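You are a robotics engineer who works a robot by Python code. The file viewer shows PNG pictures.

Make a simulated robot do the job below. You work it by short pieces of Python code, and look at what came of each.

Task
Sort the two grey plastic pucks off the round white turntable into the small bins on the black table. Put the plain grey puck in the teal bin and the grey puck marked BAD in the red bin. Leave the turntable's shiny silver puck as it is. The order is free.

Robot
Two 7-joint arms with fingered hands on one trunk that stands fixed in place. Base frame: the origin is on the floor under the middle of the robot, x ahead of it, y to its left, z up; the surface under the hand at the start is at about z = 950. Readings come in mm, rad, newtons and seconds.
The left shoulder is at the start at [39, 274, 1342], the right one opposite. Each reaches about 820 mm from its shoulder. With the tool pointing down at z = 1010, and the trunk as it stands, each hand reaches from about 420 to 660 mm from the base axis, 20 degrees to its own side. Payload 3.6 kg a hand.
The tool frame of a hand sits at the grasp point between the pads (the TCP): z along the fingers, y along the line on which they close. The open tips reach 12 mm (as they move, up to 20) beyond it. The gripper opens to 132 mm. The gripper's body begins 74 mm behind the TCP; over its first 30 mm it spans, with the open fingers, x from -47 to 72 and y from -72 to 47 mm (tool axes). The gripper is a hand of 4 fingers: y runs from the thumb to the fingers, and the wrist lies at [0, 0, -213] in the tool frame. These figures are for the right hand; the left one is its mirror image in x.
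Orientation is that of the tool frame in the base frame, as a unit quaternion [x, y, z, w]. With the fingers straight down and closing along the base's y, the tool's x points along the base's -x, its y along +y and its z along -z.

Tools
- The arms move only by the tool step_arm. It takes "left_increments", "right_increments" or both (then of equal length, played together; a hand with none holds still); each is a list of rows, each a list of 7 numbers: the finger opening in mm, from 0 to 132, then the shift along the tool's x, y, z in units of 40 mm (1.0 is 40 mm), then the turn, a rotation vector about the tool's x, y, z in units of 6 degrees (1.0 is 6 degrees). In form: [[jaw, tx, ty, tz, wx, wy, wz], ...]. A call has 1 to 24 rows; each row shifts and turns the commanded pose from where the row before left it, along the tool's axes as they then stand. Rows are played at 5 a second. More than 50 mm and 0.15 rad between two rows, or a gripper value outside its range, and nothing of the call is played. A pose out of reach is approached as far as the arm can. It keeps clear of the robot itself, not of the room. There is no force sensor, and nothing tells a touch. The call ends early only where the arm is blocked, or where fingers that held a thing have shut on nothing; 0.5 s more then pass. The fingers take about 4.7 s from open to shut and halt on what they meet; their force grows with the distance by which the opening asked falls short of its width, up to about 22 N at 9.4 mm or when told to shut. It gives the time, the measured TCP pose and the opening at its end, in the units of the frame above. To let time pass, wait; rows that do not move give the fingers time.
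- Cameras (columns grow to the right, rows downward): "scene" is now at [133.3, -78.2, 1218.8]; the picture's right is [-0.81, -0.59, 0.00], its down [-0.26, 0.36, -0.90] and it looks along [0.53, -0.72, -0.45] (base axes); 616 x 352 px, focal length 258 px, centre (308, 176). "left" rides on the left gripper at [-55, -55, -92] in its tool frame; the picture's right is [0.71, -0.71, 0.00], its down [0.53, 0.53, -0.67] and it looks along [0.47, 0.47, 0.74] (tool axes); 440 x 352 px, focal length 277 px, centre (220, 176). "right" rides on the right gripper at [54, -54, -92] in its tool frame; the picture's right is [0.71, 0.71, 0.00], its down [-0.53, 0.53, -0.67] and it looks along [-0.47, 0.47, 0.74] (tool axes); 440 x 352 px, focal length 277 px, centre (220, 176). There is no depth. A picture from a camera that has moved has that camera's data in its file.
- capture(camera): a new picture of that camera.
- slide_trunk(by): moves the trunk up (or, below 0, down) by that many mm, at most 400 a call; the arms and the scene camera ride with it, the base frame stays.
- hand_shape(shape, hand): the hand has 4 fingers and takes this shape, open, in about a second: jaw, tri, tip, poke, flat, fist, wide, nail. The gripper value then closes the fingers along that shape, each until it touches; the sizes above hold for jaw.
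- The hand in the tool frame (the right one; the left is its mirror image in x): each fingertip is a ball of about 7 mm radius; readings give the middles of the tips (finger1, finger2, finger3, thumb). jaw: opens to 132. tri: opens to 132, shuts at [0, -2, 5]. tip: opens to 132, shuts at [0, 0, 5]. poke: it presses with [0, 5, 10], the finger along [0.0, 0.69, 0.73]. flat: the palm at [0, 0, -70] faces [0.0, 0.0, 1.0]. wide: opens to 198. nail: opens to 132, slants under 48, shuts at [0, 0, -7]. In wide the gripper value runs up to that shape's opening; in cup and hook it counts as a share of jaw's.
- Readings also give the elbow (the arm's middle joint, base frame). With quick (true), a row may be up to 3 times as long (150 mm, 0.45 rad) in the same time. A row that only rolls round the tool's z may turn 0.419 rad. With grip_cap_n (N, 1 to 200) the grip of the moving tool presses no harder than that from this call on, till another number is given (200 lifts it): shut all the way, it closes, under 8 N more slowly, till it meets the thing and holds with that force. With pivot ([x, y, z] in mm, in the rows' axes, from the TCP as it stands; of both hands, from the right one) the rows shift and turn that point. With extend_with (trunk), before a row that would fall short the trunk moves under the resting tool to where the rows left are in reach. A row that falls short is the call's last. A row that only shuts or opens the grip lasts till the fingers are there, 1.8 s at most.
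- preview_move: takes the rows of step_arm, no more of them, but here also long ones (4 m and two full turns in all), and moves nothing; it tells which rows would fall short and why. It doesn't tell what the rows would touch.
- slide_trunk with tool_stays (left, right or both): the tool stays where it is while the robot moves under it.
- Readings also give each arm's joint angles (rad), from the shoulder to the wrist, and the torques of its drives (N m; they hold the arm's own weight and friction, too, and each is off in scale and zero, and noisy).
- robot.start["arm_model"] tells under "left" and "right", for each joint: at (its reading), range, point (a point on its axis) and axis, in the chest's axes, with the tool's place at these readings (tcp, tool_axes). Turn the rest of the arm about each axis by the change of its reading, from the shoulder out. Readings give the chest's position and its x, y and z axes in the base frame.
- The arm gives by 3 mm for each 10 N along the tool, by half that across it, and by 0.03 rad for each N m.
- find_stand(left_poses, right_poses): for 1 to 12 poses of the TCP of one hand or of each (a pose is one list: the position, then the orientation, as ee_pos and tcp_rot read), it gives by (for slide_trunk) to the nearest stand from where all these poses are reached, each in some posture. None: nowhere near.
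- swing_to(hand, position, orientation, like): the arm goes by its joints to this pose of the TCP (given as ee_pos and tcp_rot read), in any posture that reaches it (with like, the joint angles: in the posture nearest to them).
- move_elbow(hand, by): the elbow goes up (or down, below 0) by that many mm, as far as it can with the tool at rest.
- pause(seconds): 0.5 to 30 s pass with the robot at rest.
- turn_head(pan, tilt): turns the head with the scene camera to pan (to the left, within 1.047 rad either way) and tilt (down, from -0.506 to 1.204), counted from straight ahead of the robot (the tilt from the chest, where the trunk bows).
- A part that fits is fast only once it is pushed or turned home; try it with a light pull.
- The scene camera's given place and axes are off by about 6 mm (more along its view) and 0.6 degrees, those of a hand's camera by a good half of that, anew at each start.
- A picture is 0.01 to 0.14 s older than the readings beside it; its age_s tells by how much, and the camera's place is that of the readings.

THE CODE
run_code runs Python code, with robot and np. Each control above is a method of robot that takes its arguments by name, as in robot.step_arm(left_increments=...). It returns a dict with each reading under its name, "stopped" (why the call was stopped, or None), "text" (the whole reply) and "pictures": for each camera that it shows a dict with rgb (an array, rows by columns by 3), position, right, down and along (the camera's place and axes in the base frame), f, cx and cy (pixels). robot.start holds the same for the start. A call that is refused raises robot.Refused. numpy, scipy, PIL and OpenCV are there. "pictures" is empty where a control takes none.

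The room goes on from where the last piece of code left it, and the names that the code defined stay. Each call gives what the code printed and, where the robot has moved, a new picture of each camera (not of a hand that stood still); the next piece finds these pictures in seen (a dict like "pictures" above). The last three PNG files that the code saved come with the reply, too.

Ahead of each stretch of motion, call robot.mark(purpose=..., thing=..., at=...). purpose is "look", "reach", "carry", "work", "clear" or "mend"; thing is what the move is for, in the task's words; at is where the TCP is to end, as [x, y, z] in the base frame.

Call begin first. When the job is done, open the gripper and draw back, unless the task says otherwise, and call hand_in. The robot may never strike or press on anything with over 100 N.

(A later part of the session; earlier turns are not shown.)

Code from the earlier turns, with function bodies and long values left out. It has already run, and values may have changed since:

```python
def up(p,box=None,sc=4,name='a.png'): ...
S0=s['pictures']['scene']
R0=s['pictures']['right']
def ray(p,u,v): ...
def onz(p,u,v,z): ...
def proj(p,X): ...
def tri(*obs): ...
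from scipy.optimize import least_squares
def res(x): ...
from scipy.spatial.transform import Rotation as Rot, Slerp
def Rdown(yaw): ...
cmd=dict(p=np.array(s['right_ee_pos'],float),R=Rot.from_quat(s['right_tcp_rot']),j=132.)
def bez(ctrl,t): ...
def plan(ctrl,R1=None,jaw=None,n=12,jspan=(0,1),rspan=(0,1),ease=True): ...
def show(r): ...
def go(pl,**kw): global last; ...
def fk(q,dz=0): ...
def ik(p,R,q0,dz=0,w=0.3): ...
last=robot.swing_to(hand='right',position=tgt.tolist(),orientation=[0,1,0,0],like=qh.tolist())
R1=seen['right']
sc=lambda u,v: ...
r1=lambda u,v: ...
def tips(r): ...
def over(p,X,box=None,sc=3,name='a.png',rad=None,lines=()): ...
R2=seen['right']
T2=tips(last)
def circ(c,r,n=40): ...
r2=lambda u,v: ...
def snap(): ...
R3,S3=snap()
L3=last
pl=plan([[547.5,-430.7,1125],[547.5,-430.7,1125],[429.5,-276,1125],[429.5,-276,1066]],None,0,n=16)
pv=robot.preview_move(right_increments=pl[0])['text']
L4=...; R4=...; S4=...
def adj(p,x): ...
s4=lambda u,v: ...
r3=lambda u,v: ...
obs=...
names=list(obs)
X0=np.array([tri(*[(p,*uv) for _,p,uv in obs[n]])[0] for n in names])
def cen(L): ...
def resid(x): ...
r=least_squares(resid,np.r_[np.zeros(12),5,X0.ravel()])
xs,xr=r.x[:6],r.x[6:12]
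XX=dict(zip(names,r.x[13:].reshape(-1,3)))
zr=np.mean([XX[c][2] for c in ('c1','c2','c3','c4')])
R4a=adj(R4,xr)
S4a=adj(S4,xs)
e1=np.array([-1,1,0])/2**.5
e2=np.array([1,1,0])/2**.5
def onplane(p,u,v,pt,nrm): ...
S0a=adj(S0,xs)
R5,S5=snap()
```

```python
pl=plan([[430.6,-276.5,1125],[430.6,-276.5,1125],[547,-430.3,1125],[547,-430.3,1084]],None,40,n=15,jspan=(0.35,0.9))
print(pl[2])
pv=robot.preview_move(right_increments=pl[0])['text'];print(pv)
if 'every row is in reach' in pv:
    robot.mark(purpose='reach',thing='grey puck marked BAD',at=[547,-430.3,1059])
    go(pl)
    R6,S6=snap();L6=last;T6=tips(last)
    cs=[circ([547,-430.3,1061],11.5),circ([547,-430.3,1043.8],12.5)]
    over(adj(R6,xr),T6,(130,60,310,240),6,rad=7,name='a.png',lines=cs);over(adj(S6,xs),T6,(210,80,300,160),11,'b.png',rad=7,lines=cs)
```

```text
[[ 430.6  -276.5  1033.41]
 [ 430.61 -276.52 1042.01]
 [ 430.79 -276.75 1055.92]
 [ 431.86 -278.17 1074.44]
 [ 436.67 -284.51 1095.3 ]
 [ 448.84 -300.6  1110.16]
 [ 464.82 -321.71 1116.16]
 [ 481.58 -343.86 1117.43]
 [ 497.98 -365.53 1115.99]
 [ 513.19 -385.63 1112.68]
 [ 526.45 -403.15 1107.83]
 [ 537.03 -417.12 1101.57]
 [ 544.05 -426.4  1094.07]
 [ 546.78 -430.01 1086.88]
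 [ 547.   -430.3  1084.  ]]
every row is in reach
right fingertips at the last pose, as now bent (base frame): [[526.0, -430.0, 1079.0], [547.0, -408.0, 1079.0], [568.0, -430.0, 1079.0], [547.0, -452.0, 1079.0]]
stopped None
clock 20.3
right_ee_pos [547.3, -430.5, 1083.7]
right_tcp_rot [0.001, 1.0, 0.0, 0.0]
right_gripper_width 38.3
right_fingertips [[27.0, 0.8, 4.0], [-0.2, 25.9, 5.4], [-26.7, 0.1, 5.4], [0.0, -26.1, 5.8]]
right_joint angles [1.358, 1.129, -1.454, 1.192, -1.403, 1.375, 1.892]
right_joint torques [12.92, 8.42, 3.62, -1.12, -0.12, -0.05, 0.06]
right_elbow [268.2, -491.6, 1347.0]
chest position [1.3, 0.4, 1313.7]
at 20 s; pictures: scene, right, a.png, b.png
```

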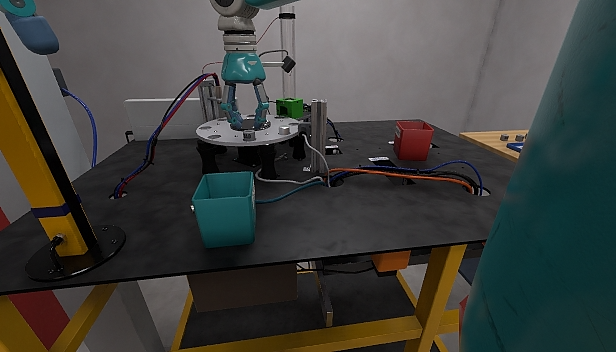

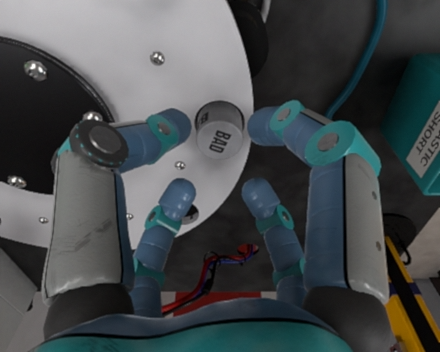

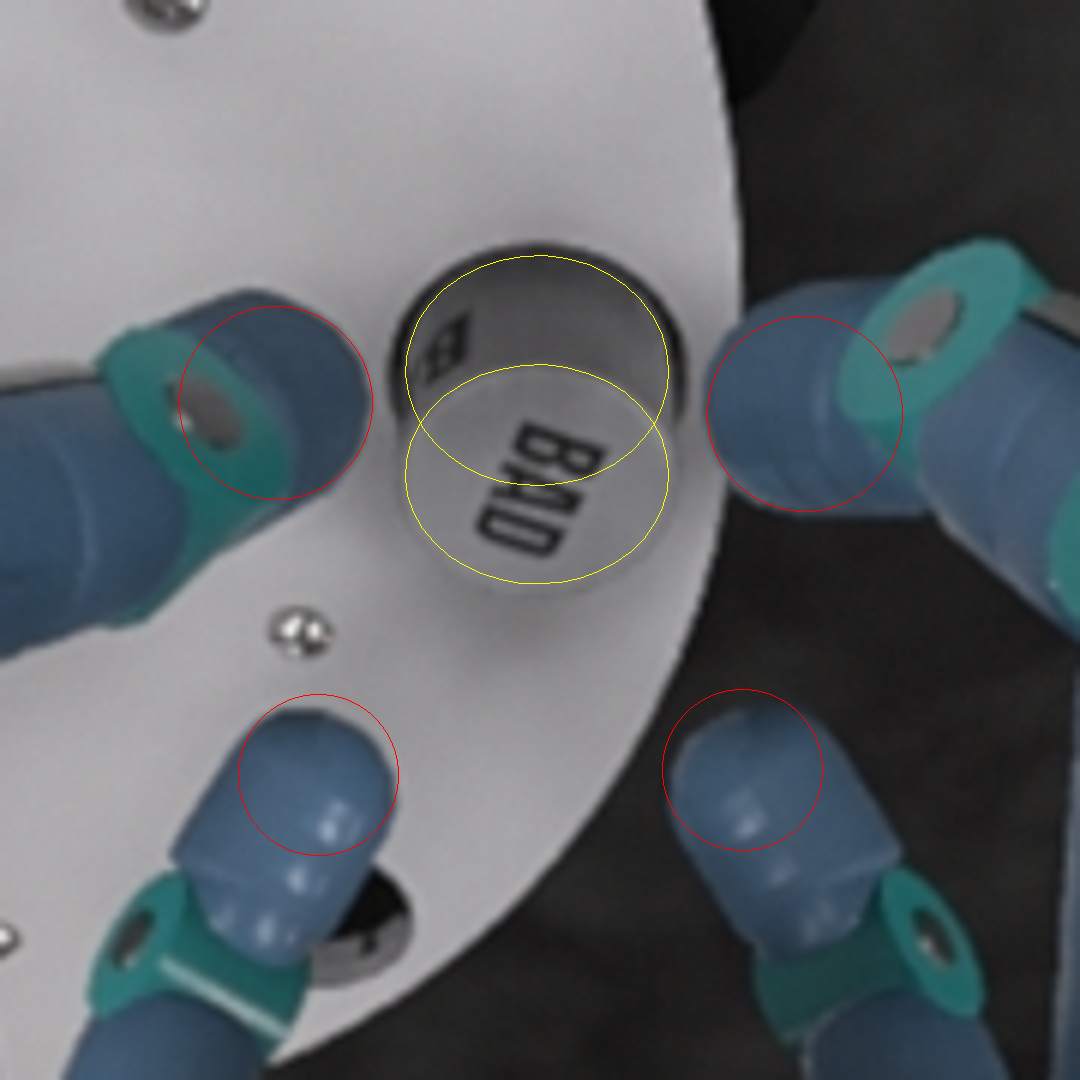

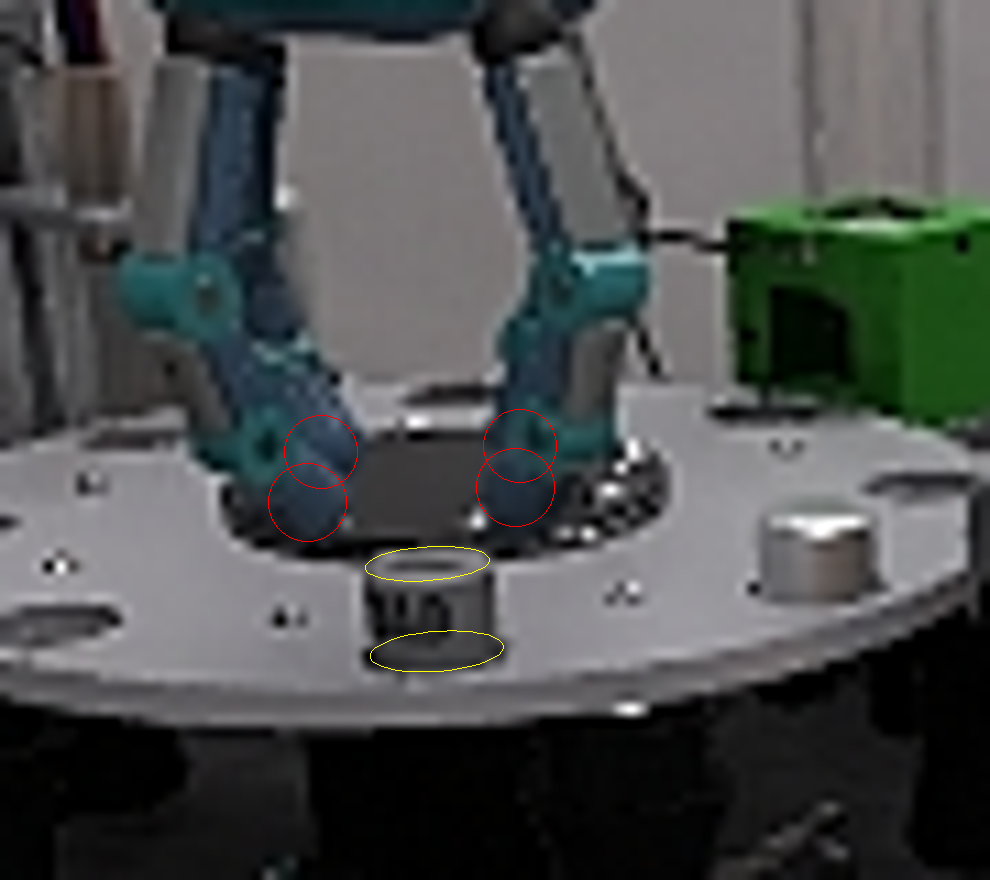

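```python
robot.mark(purpose='reach',thing='grey puck marked BAD',at=[547.2,-430.3,1059.5])
pl=plan([[547.2,-430.3,1059.5]],None,35,n=5)
rows=pl[0]+[[0,0,0,0,0,0,0]];pl[1]['j']=0
go((rows,pl[1]),grip_cap_n=10)
R7,S7=snap();L7=last
up(R7,(130,80,310,260),5,'a.png');up(S7,(210,70,340,185),8,'b.png')
print('post base',onz(S0a,170+990/7,70+718/7,950),onz(S0a,170+1080/7,70+722/7,950))
print('red bottom',[onz(S0a,360+u/12,100+v/12,950) for u,v in [(455,722),(790,733),(395,590)]])
```

```text
stopped None
clock 22.8
right_ee_pos [546.7, -430.3, 1057.7]
right_tcp_rot [0.001, 1.0, 0.0, 0.0]
right_gripper_width 18.1
right_fingertips [[16.3, 0.7, 4.9], [0.2, 16.6, 6.4], [-17.5, -0.3, 4.6], [0.0, -15.7, 6.6]]
right_joint angles [1.319, 1.11, -1.461, 1.182, -1.415, 1.333, 1.89]
right_joint torques [12.99, 7.58, 3.62, -1.65, -0.09, -0.02, 0.03]
right_elbow [268.6, -489.4, 1332.8]
chest position [1.2, 0.4, 1313.7]
post base [ 460.83 -534.29  950.  ] [ 434.11 -549.31  950.  ]
red bottom [array([ 318.69, -728.27,  950.  ]), array([ 257.33, -763.93,  950.  ]), array([ 358.39, -802.4 ,  950.  ])]
at 23 s; pictures: scene, right, a.png, b.png
```

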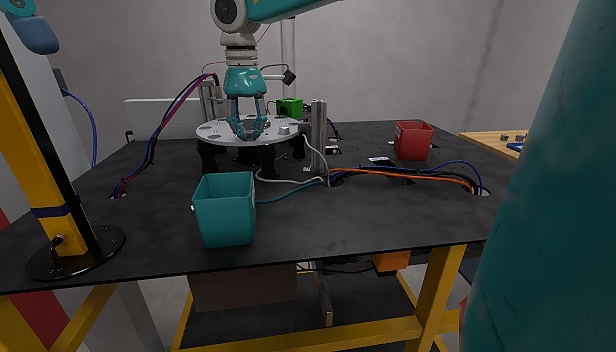

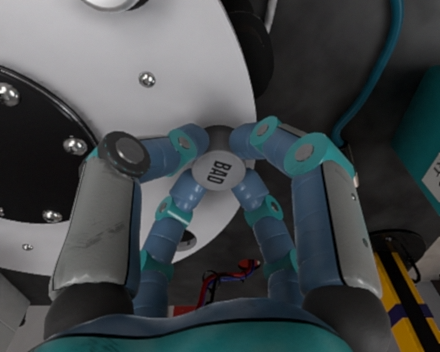

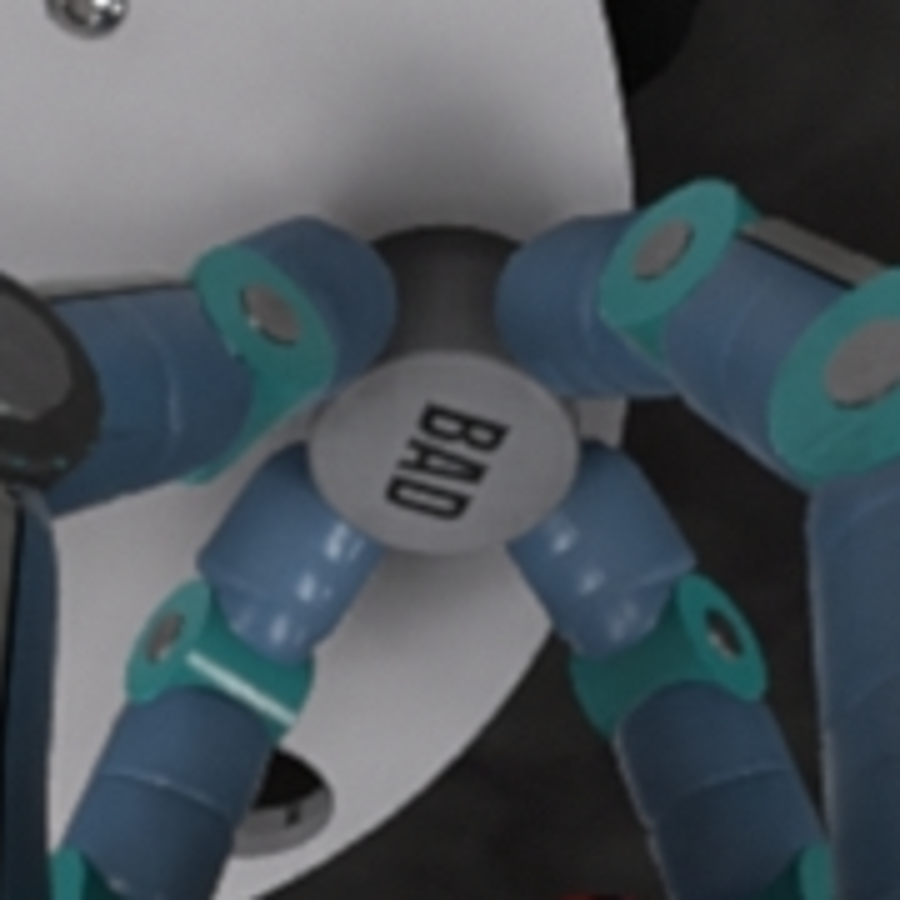

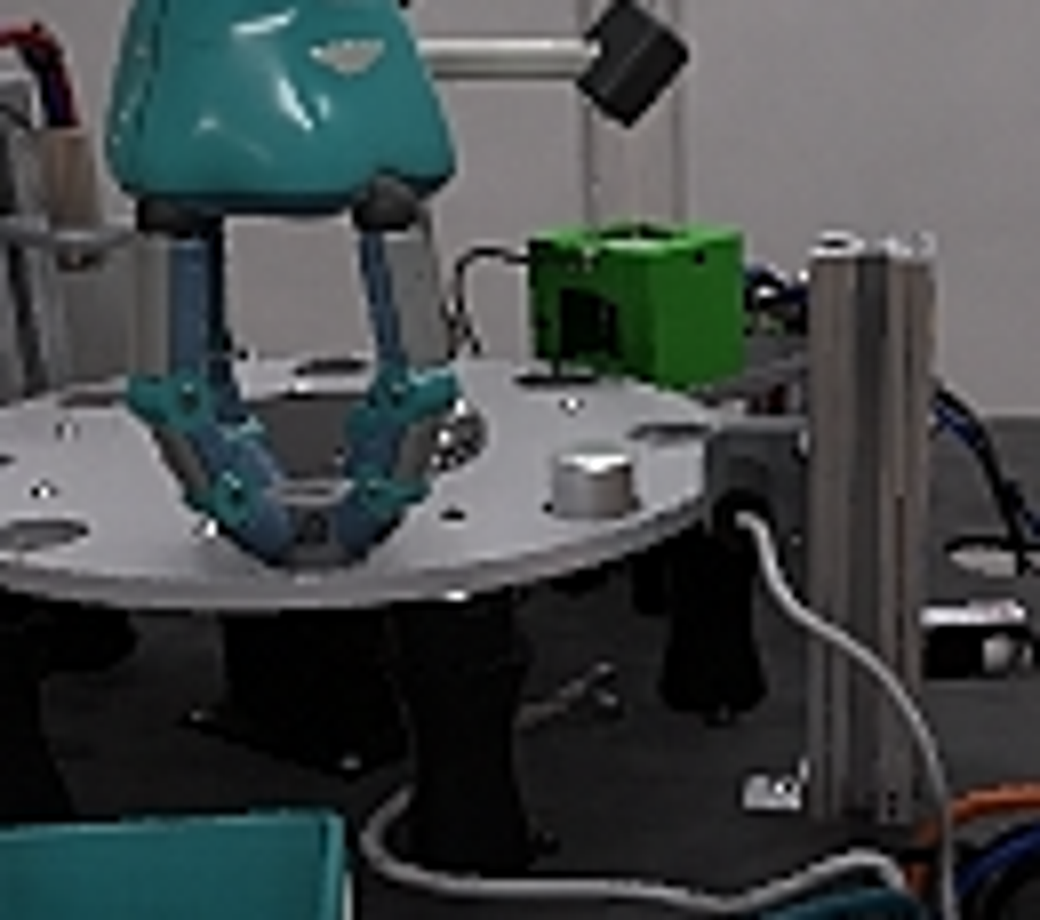

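```python
c0=dict(cmd)
lift=[[0,0,0,-d/40,0,0,0] for d in (3,6,10)]
cmd['p']=c0['p']+[0,0,19]
def plan2(ctrl,R1,steps):
    p0=cmd['p'];T=np.linspace(0,1,400);C=np.array([bez([p0]+ctrl,t) for t in T]);L=np.r_[0,np.cumsum(np.linalg.norm(np.diff(C,axis=0),axis=1))]
    E=np.cumsum(steps)/np.sum(steps);sl=Slerp([0,1],Rot.concatenate([cmd['R'],R1]));rows=[];p=p0;R=cmd['R'];pts=[]
    for e in E:
        q=np.array([np.interp(e*L[-1],L,C[:,k]) for k in range(3)]);Rq=sl(float(np.clip((e-.05)/.85,0,1)))
        rows.append([cmd['j']]+list(map(float,R.inv().apply(q-p)/40))+list(map(float,np.degrees((R.inv()*Rq).as_rotvec())/6)));p,R=q,Rq;pts.append(q)
    return rows,dict(p=p,R=R,j=cmd['j']),np.array(pts)
pl=plan2([[547.2,-430.3,1205],[480,-440,1200],[305,-772,1200],[305,-772,1080]],Rdown(-15),[15,20,25,29,32,34,35,35,35,35,35,34,32,29,25,20,15,9,4])
cmd.update(c0)
plc=(lift+pl[0],pl[1]);print(pl[2])
print(robot.preview_move(right_increments=plc[0]+[[0,0,0,1,0,0,0],[0,0,0,.5,0,0,0]])['text'])
```

```text
[[ 546.75 -430.41 1094.39]
 [ 544.34 -431.37 1115.41]
 [ 536.89 -435.94 1140.31]
 [ 521.2  -449.25 1162.75]
 [ 500.01 -471.56 1176.66]
 [ 477.5  -498.78 1183.55]
 [ 455.22 -528.31 1186.04]
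 [ 433.84 -558.61 1185.6 ]
 [ 413.24 -589.34 1182.94]
 [ 393.35 -620.31 1178.31]
 [ 374.14 -651.33 1171.66]
 [ 356.17 -681.31 1162.93]
 [ 340.   -709.04 1152.03]
 [ 326.28 -733.18 1138.91]
 [ 315.74 -752.17 1123.8 ]
 [ 309.04 -764.46 1107.98]
 [ 305.89 -770.32 1093.6 ]
 [ 305.08 -771.84 1084.23]
 [ 305.   -772.   1080.  ]]
every row is in reach
right fingertips at the last pose, as now bent (base frame): [[290.0, -768.0, 1015.0], [310.0, -755.0, 1014.0], [322.0, -776.0, 1015.0], [301.0, -787.0, 1014.0]]
at 23 s; pictures: scene
```

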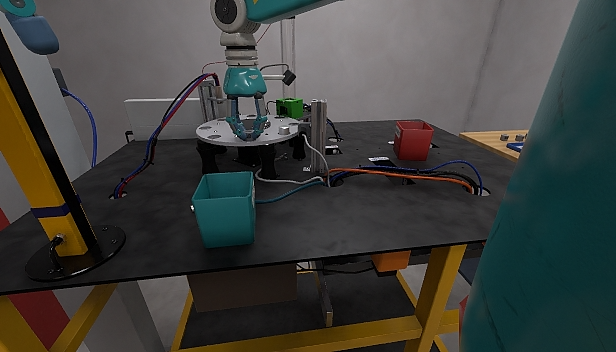

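```python
robot.mark(purpose='carry',thing='grey puck marked BAD',at=[305,-772,1028])
go(plc)
R8,S8=snap();L8=last;T8=tips(last)
up(R8,None,3,'a.png');over(adj(S8,xs),T8,(370,70,460,170),10,'b.png',rad=7)
```

```text
stopped None
clock 27.7
right_ee_pos [304.8, -773.8, 1079.6]
right_tcp_rot [0.13, 0.992, -0.002, 0.002]
right_gripper_width 18.7
right_fingertips [[16.3, 0.7, 4.9], [-0.4, 17.5, 4.7], [-17.5, -0.3, 4.6], [0.5, -15.4, 4.4]]
right_joint angles [1.035, 1.726, -1.628, 0.953, -0.995, 1.22, 1.164]
right_joint torques [5.84, 12.83, 2.68, -4.0, -0.19, -0.04, 0.07]
right_elbow [99.8, -581.0, 1379.1]
chest position [1.0, 0.3, 1314.0]
at 28 s; pictures: scene, right, a.png, b.png
```

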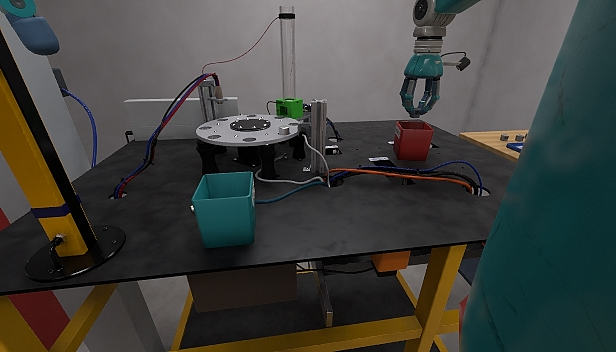

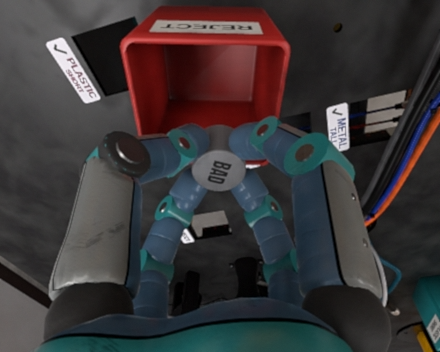

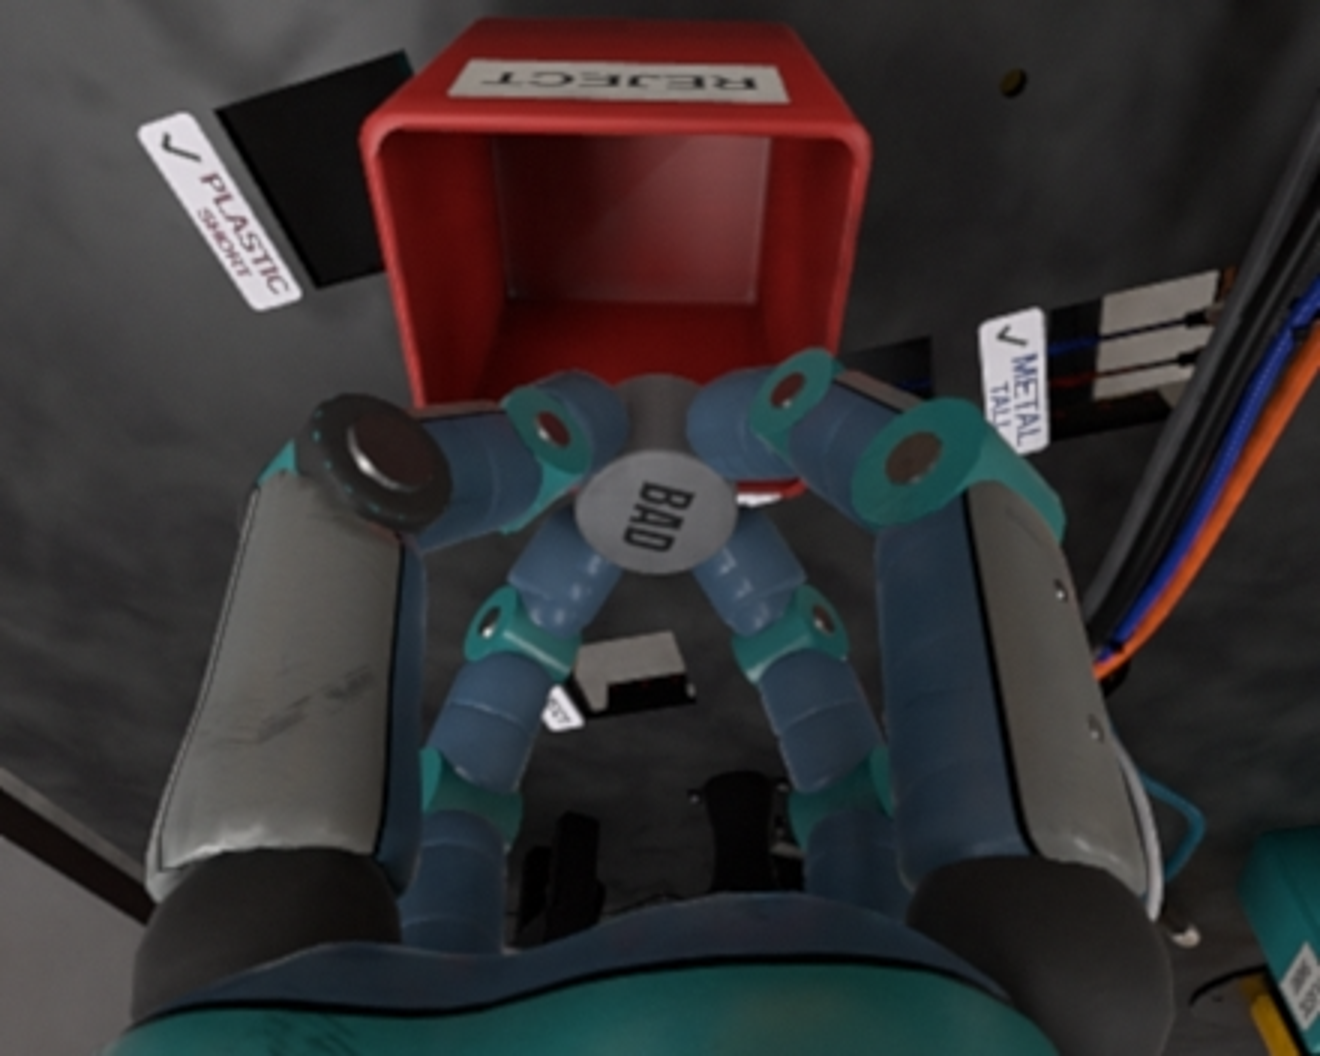

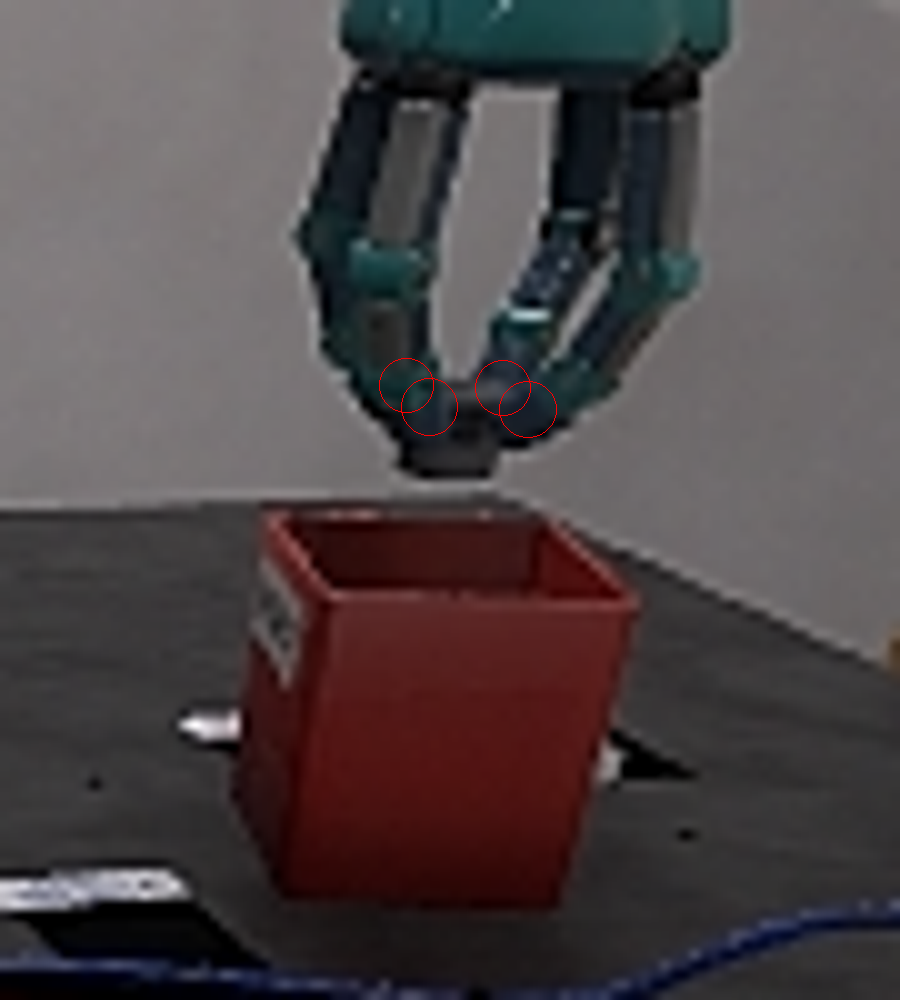

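```python
R8a=adj(R8,xr);S8a=adj(S8,xs)
f1=Rot.from_euler('z',-15,degrees=True).apply(e1);f2=Rot.from_euler('z',-15,degrees=True).apply(e2)
for z in (1038.5,1034):
  print(z)
  for n,uv in dict(l=(381,170),l2=(424,390),r=(855,180),r2=(830,340),n1=(420,129),n2=(810,138),f=(770,484),cr=(848,147),cl=(386,137)).items():
    d=onz(R8a,uv[0]/3,uv[1]/3,z)-cen(L8);print(' ',n,round(d@f1,1),round(d@f2,1))
print('floor red',[((onz(R8a,u/3,v/3,953)-cen(L8))@np.array([f1,f2]).T) for u,v in [(507,298),(755,303)]])
print('floor teal',[((onz(R4a,u/3,v/3,953)-cen(L4))@np.array([e1,e2]).T) for u,v in [(526,345),(780,344)]])
for a,b in [((328,598),(800,489)),((636,605),(859,137)),((540,515),(374,126))]:
    print(tri((S8a,370+a[0]/10,70+a[1]/10),(R8a,b[0]/3,b[1]/3)))
```

```text
1038.5
  l -45.2 -36.7
  l2 -46.3 5.4
  r 32.5 -35.2
  r2 32.3 -5.8
  n1 -37.6 -43.0
  n2 24.4 -41.7
  f 24.1 29.0
  cr 30.6 -40.3
  cl -43.3 -41.8
1034
  l -46.7 -35.2
  l2 -47.8 8.2
  r 33.5 -33.6
  r2 33.3 -3.3
  n1 -38.9 -41.7
  n2 25.1 -40.3
  f 24.8 32.6
  cr 31.5 -38.9
  cl -44.7 -40.5
floor red [array([-45.02,  28.28]), array([27.58, 29.78])]
floor teal [array([-38.46,  37.21]), array([34.19, 37.26])]
(array([ 319.24, -728.3 , 1031.8 ]), [array([-0.1, -0.1]), array([ 0.3, -0.6])])
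(array([ 254.16, -764.48, 1031.7 ]), [array([0.3, 0.1]), array([-0.6,  1.2])])
(array([ 293.71, -835.05, 1033.  ]), [array([0.6, 0.3]), array([-0.9,  3.6])])
at 28 s; pictures: none, as the robot has not moved
```

```python
t=cen(L8)-6.8*f1-7.0*f2+[0,0.8,0];t[2]=1030.5;print(t)
robot.mark(purpose='carry',thing='grey puck marked BAD',at=t.tolist())
go(plan([t+[0,0,32],t+[0,0,20],t],Rdown(-16.2),0,n=7,rspan=(0,.6)))
if last['stopped'] is None and np.linalg.norm(cen(last)-t)<3.5:
    robot.mark(purpose='clear',thing='grey puck marked BAD',at=t.tolist())
    go(([[30,0,0,0,0,0,0]],dict(j=30)))
R9,S9=snap()
up(R9,None,3,'a.png');up(S9,(370,70,460,170),9,'b.png')
```

```text
[ 302.14 -782.39 1030.5 ]
stopped None
clock 29.6
right_ee_pos [301.9, -783.6, 1029.5]
right_tcp_rot [0.141, 0.99, 0.001, -0.001]
right_gripper_width 18.7
right_fingertips [[16.3, 0.7, 4.9], [-0.4, 17.5, 4.7], [-17.5, -0.3, 4.6], [0.5, -15.4, 4.4]]
right_joint angles [0.913, 1.614, -1.635, 0.82, -0.895, 1.152, 1.101]
right_joint torques [6.21, 15.09, 2.23, -4.7, -0.11, -0.04, 0.03]
right_elbow [119.9, -579.7, 1346.3]
chest position [0.8, 0.3, 1314.0]
stopped None
clock 30.9
right_ee_pos [301.9, -783.6, 1029.7]
right_tcp_rot [0.141, 0.99, 0.001, -0.001]
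right_gripper_width 29.9
right_fingertips [[21.1, 0.0, 4.8], [-0.9, 22.1, 5.6], [-22.5, -0.3, 5.7], [0.3, -20.7, 5.5]]
right_joint angles [0.913, 1.614, -1.635, 0.82, -0.895, 1.152, 1.101]
right_joint torques [6.25, 15.39, 2.13, -4.69, -0.1, -0.03, 0.04]
right_elbow [119.9, -579.7, 1346.3]
chest position [0.9, 0.4, 1314.0]
at 31 s; pictures: scene, right, a.png, b.png
```

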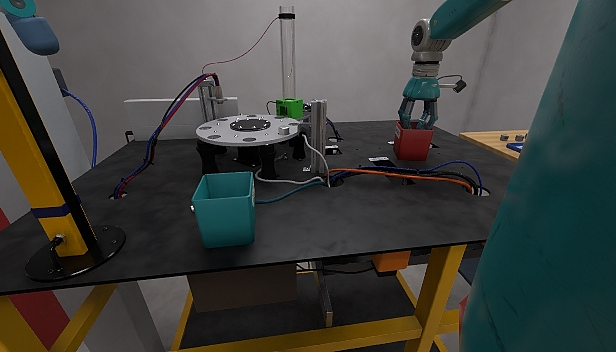

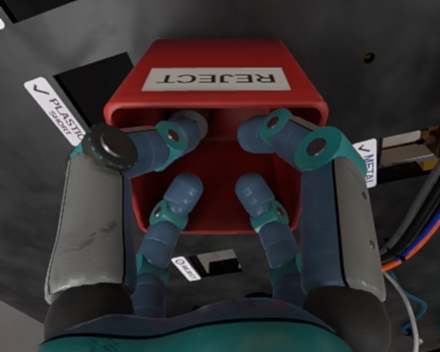

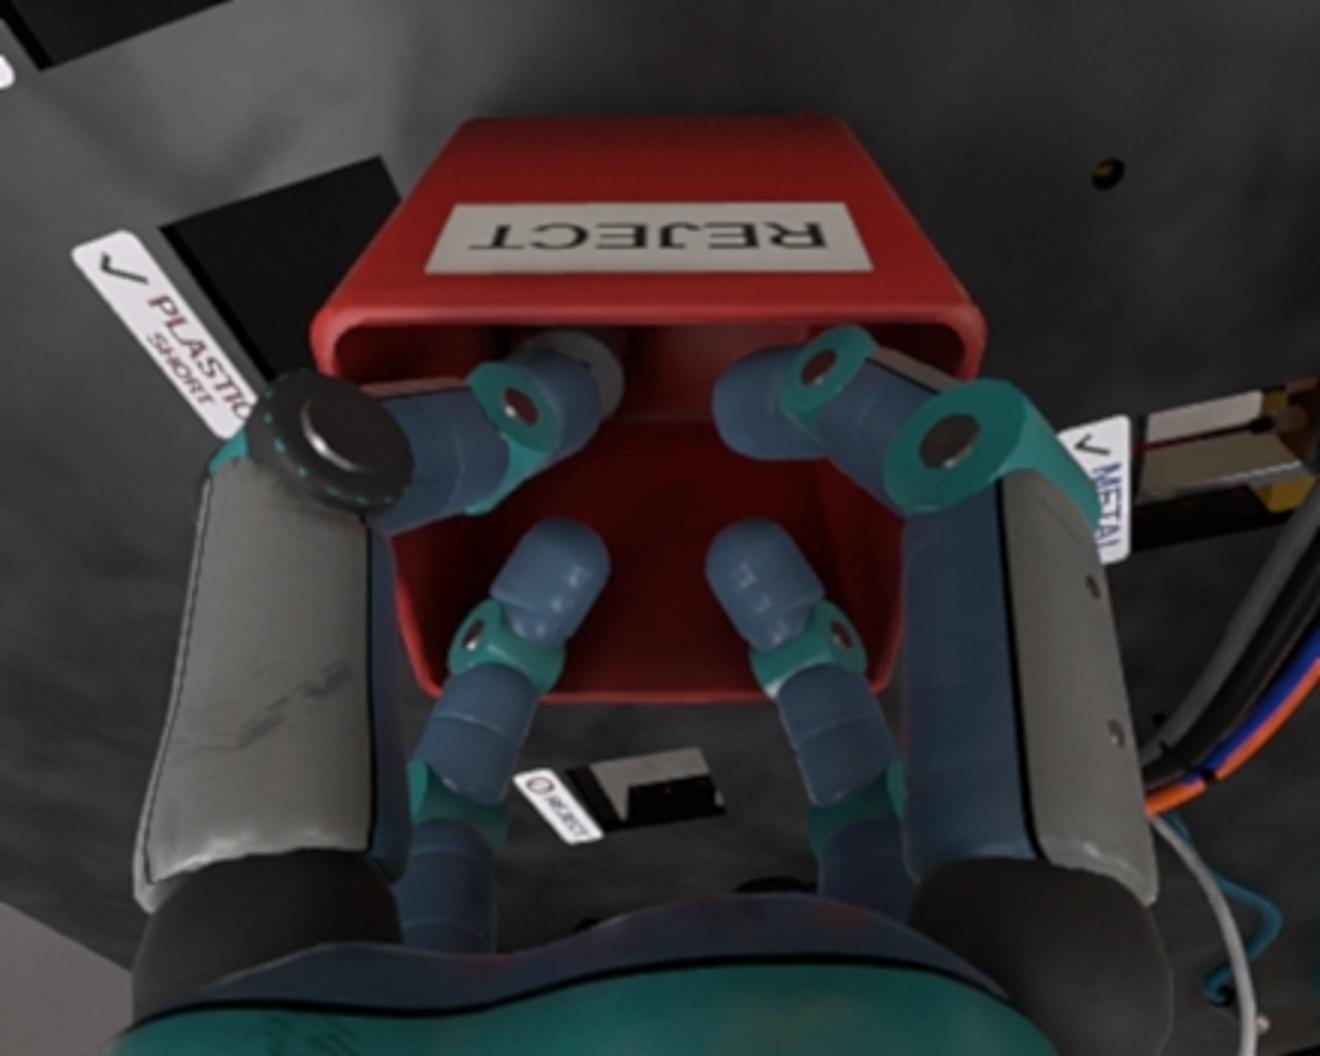

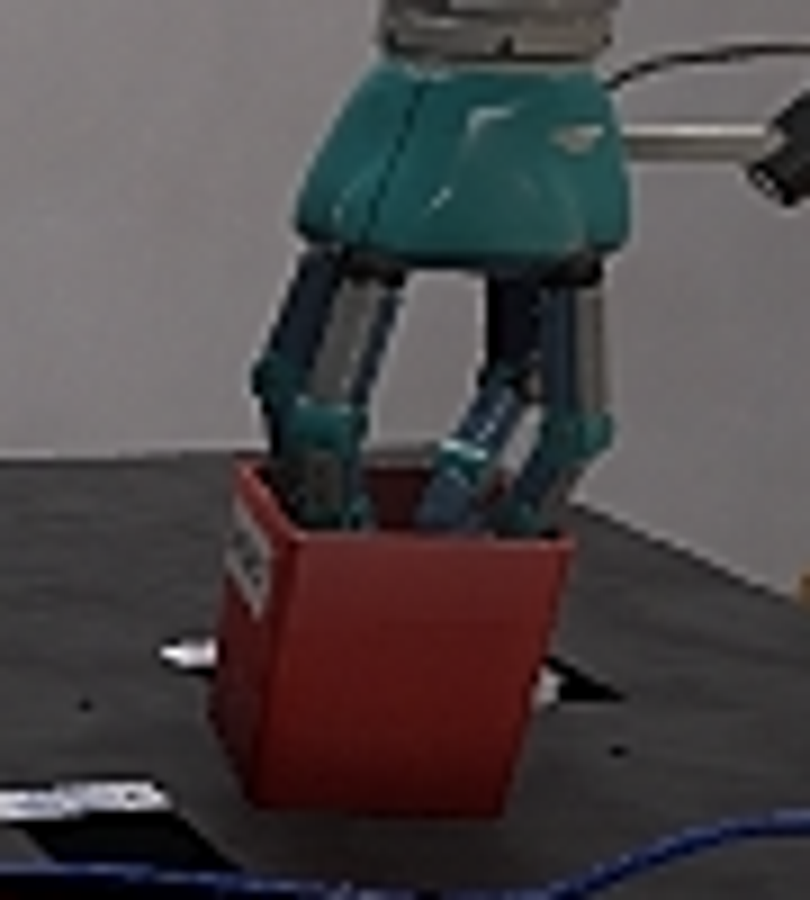

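```python
t2=t+[0,0,125]
pl=plan([t2],None,75,n=12,jspan=(0.34,1))
pv=robot.preview_move(right_increments=pl[0])['text'];print(pv)
if 'every row is in reach' in pv:
    robot.mark(purpose='clear',thing='red bin',at=t2.tolist())
    go(pl)
    Rf,Sf=snap()
    up(Rf,None,3,'a.png')
    a=np.vstack([np.asarray(S0['rgb'])[90:260,170:450],np.asarray(Sf['rgb'])[90:260,170:450]]);up(dict(rgb=a),None,3,'b.png')
```

```text
every row is in reach
right fingertips at the last pose, as now bent (base frame): [[282.0, -776.0, 1150.0], [308.0, -761.0, 1150.0], [323.0, -788.0, 1149.0], [297.0, -802.0, 1150.0]]
stopped None
clock 33.7
right_ee_pos [301.3, -781.3, 1156.0]
right_tcp_rot [0.141, 0.99, 0.001, -0.001]
right_gripper_width 74.3
right_fingertips [[44.4, 0.3, 4.7], [0.3, 43.7, 4.7], [-43.9, -0.6, 6.2], [0.0, -43.3, 5.4]]
right_joint angles [1.159, 1.763, -1.538, 0.862, -1.108, 1.445, 1.164]
right_joint torques [5.89, 9.83, 2.83, -3.76, -0.12, 0.03, -0.01]
right_elbow [97.8, -581.1, 1395.2]
chest position [0.8, 0.4, 1314.0]
at 34 s; pictures: scene, right, a.png, b.png
```

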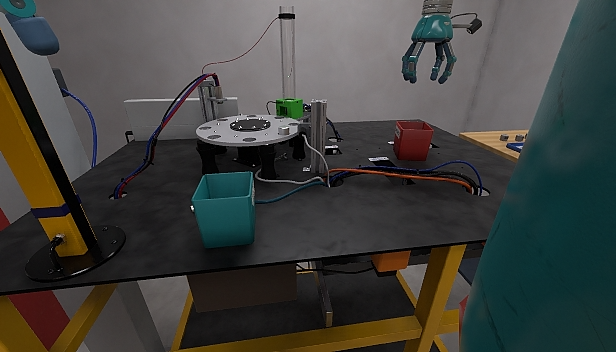

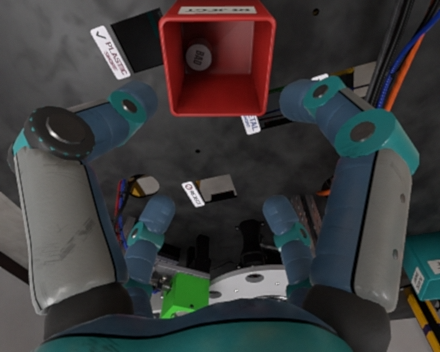

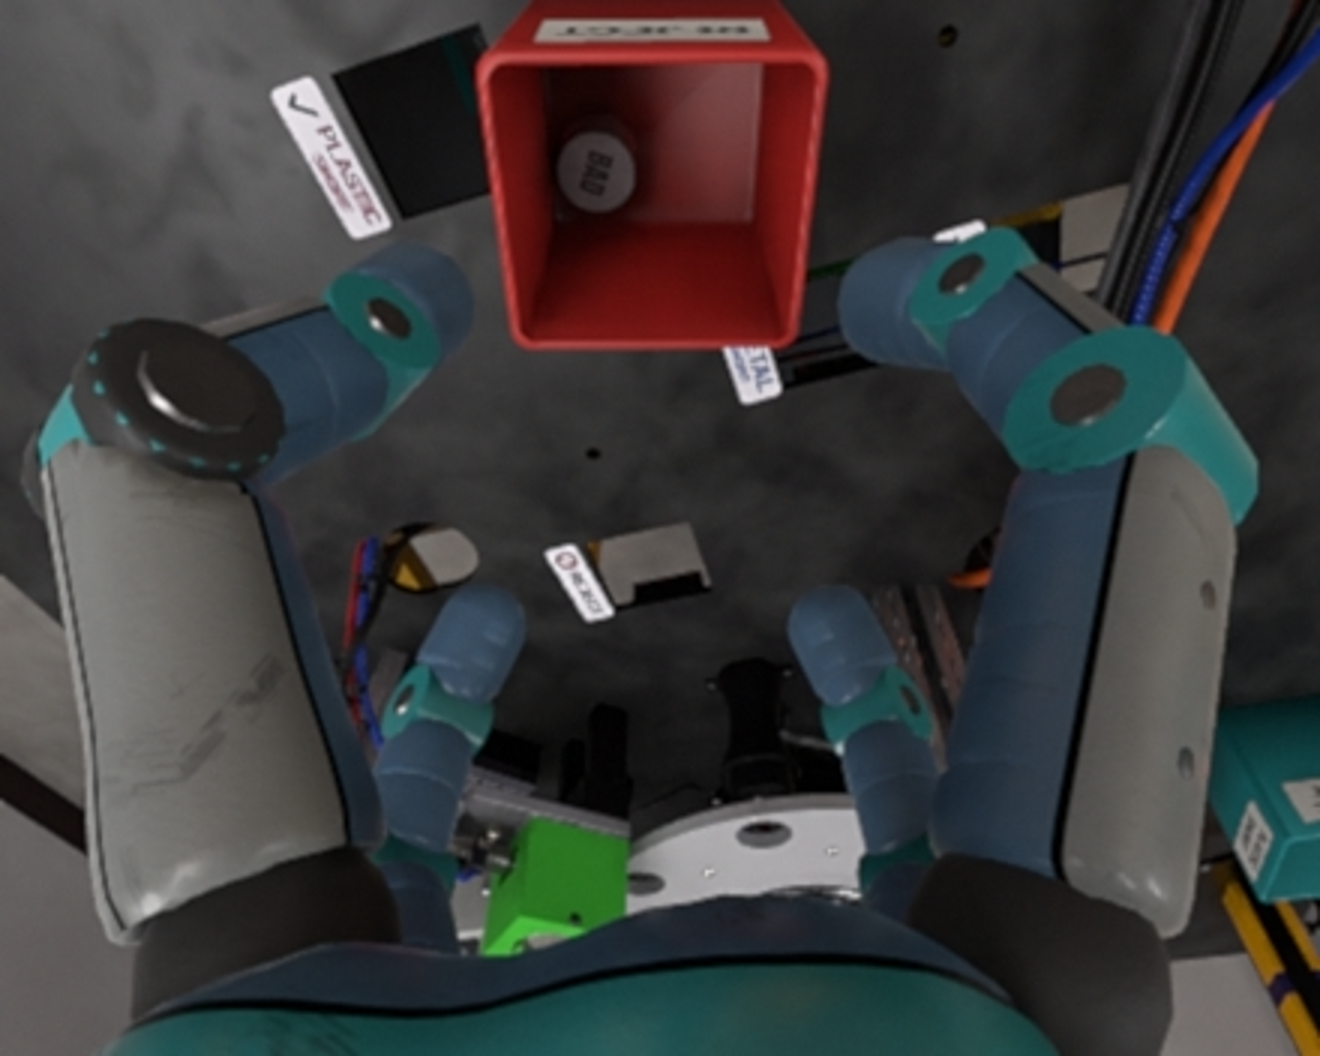

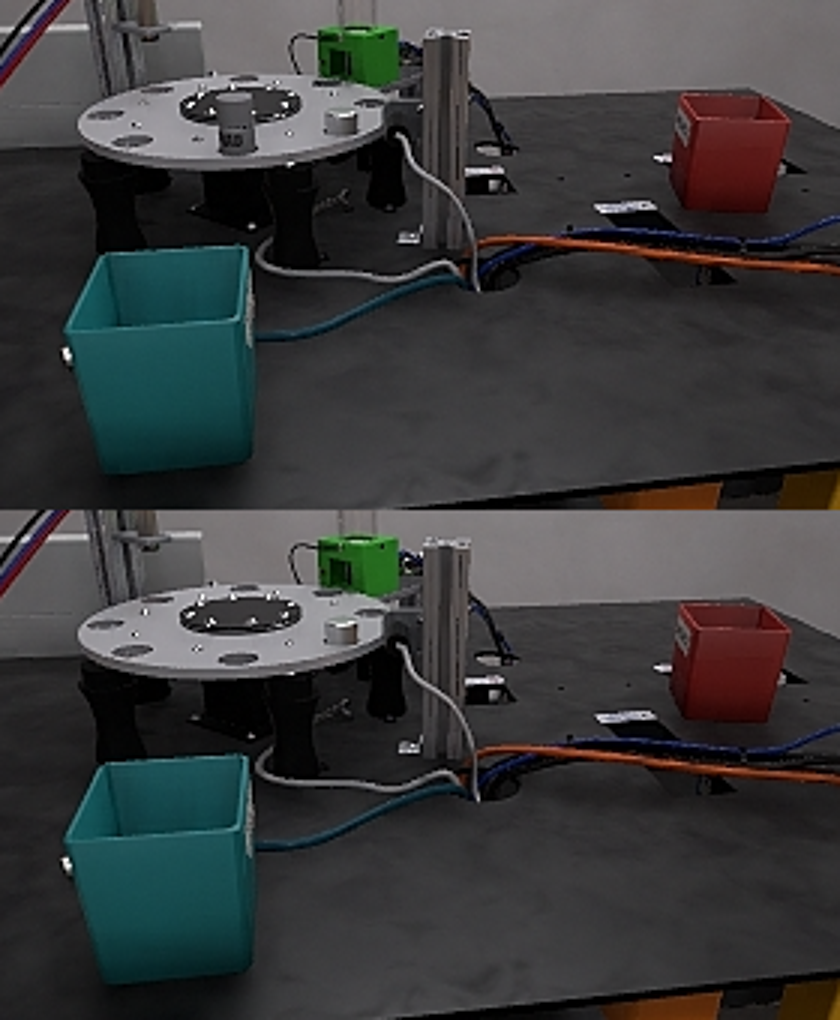

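Request:
hand_in()

```text
Handed in.
```

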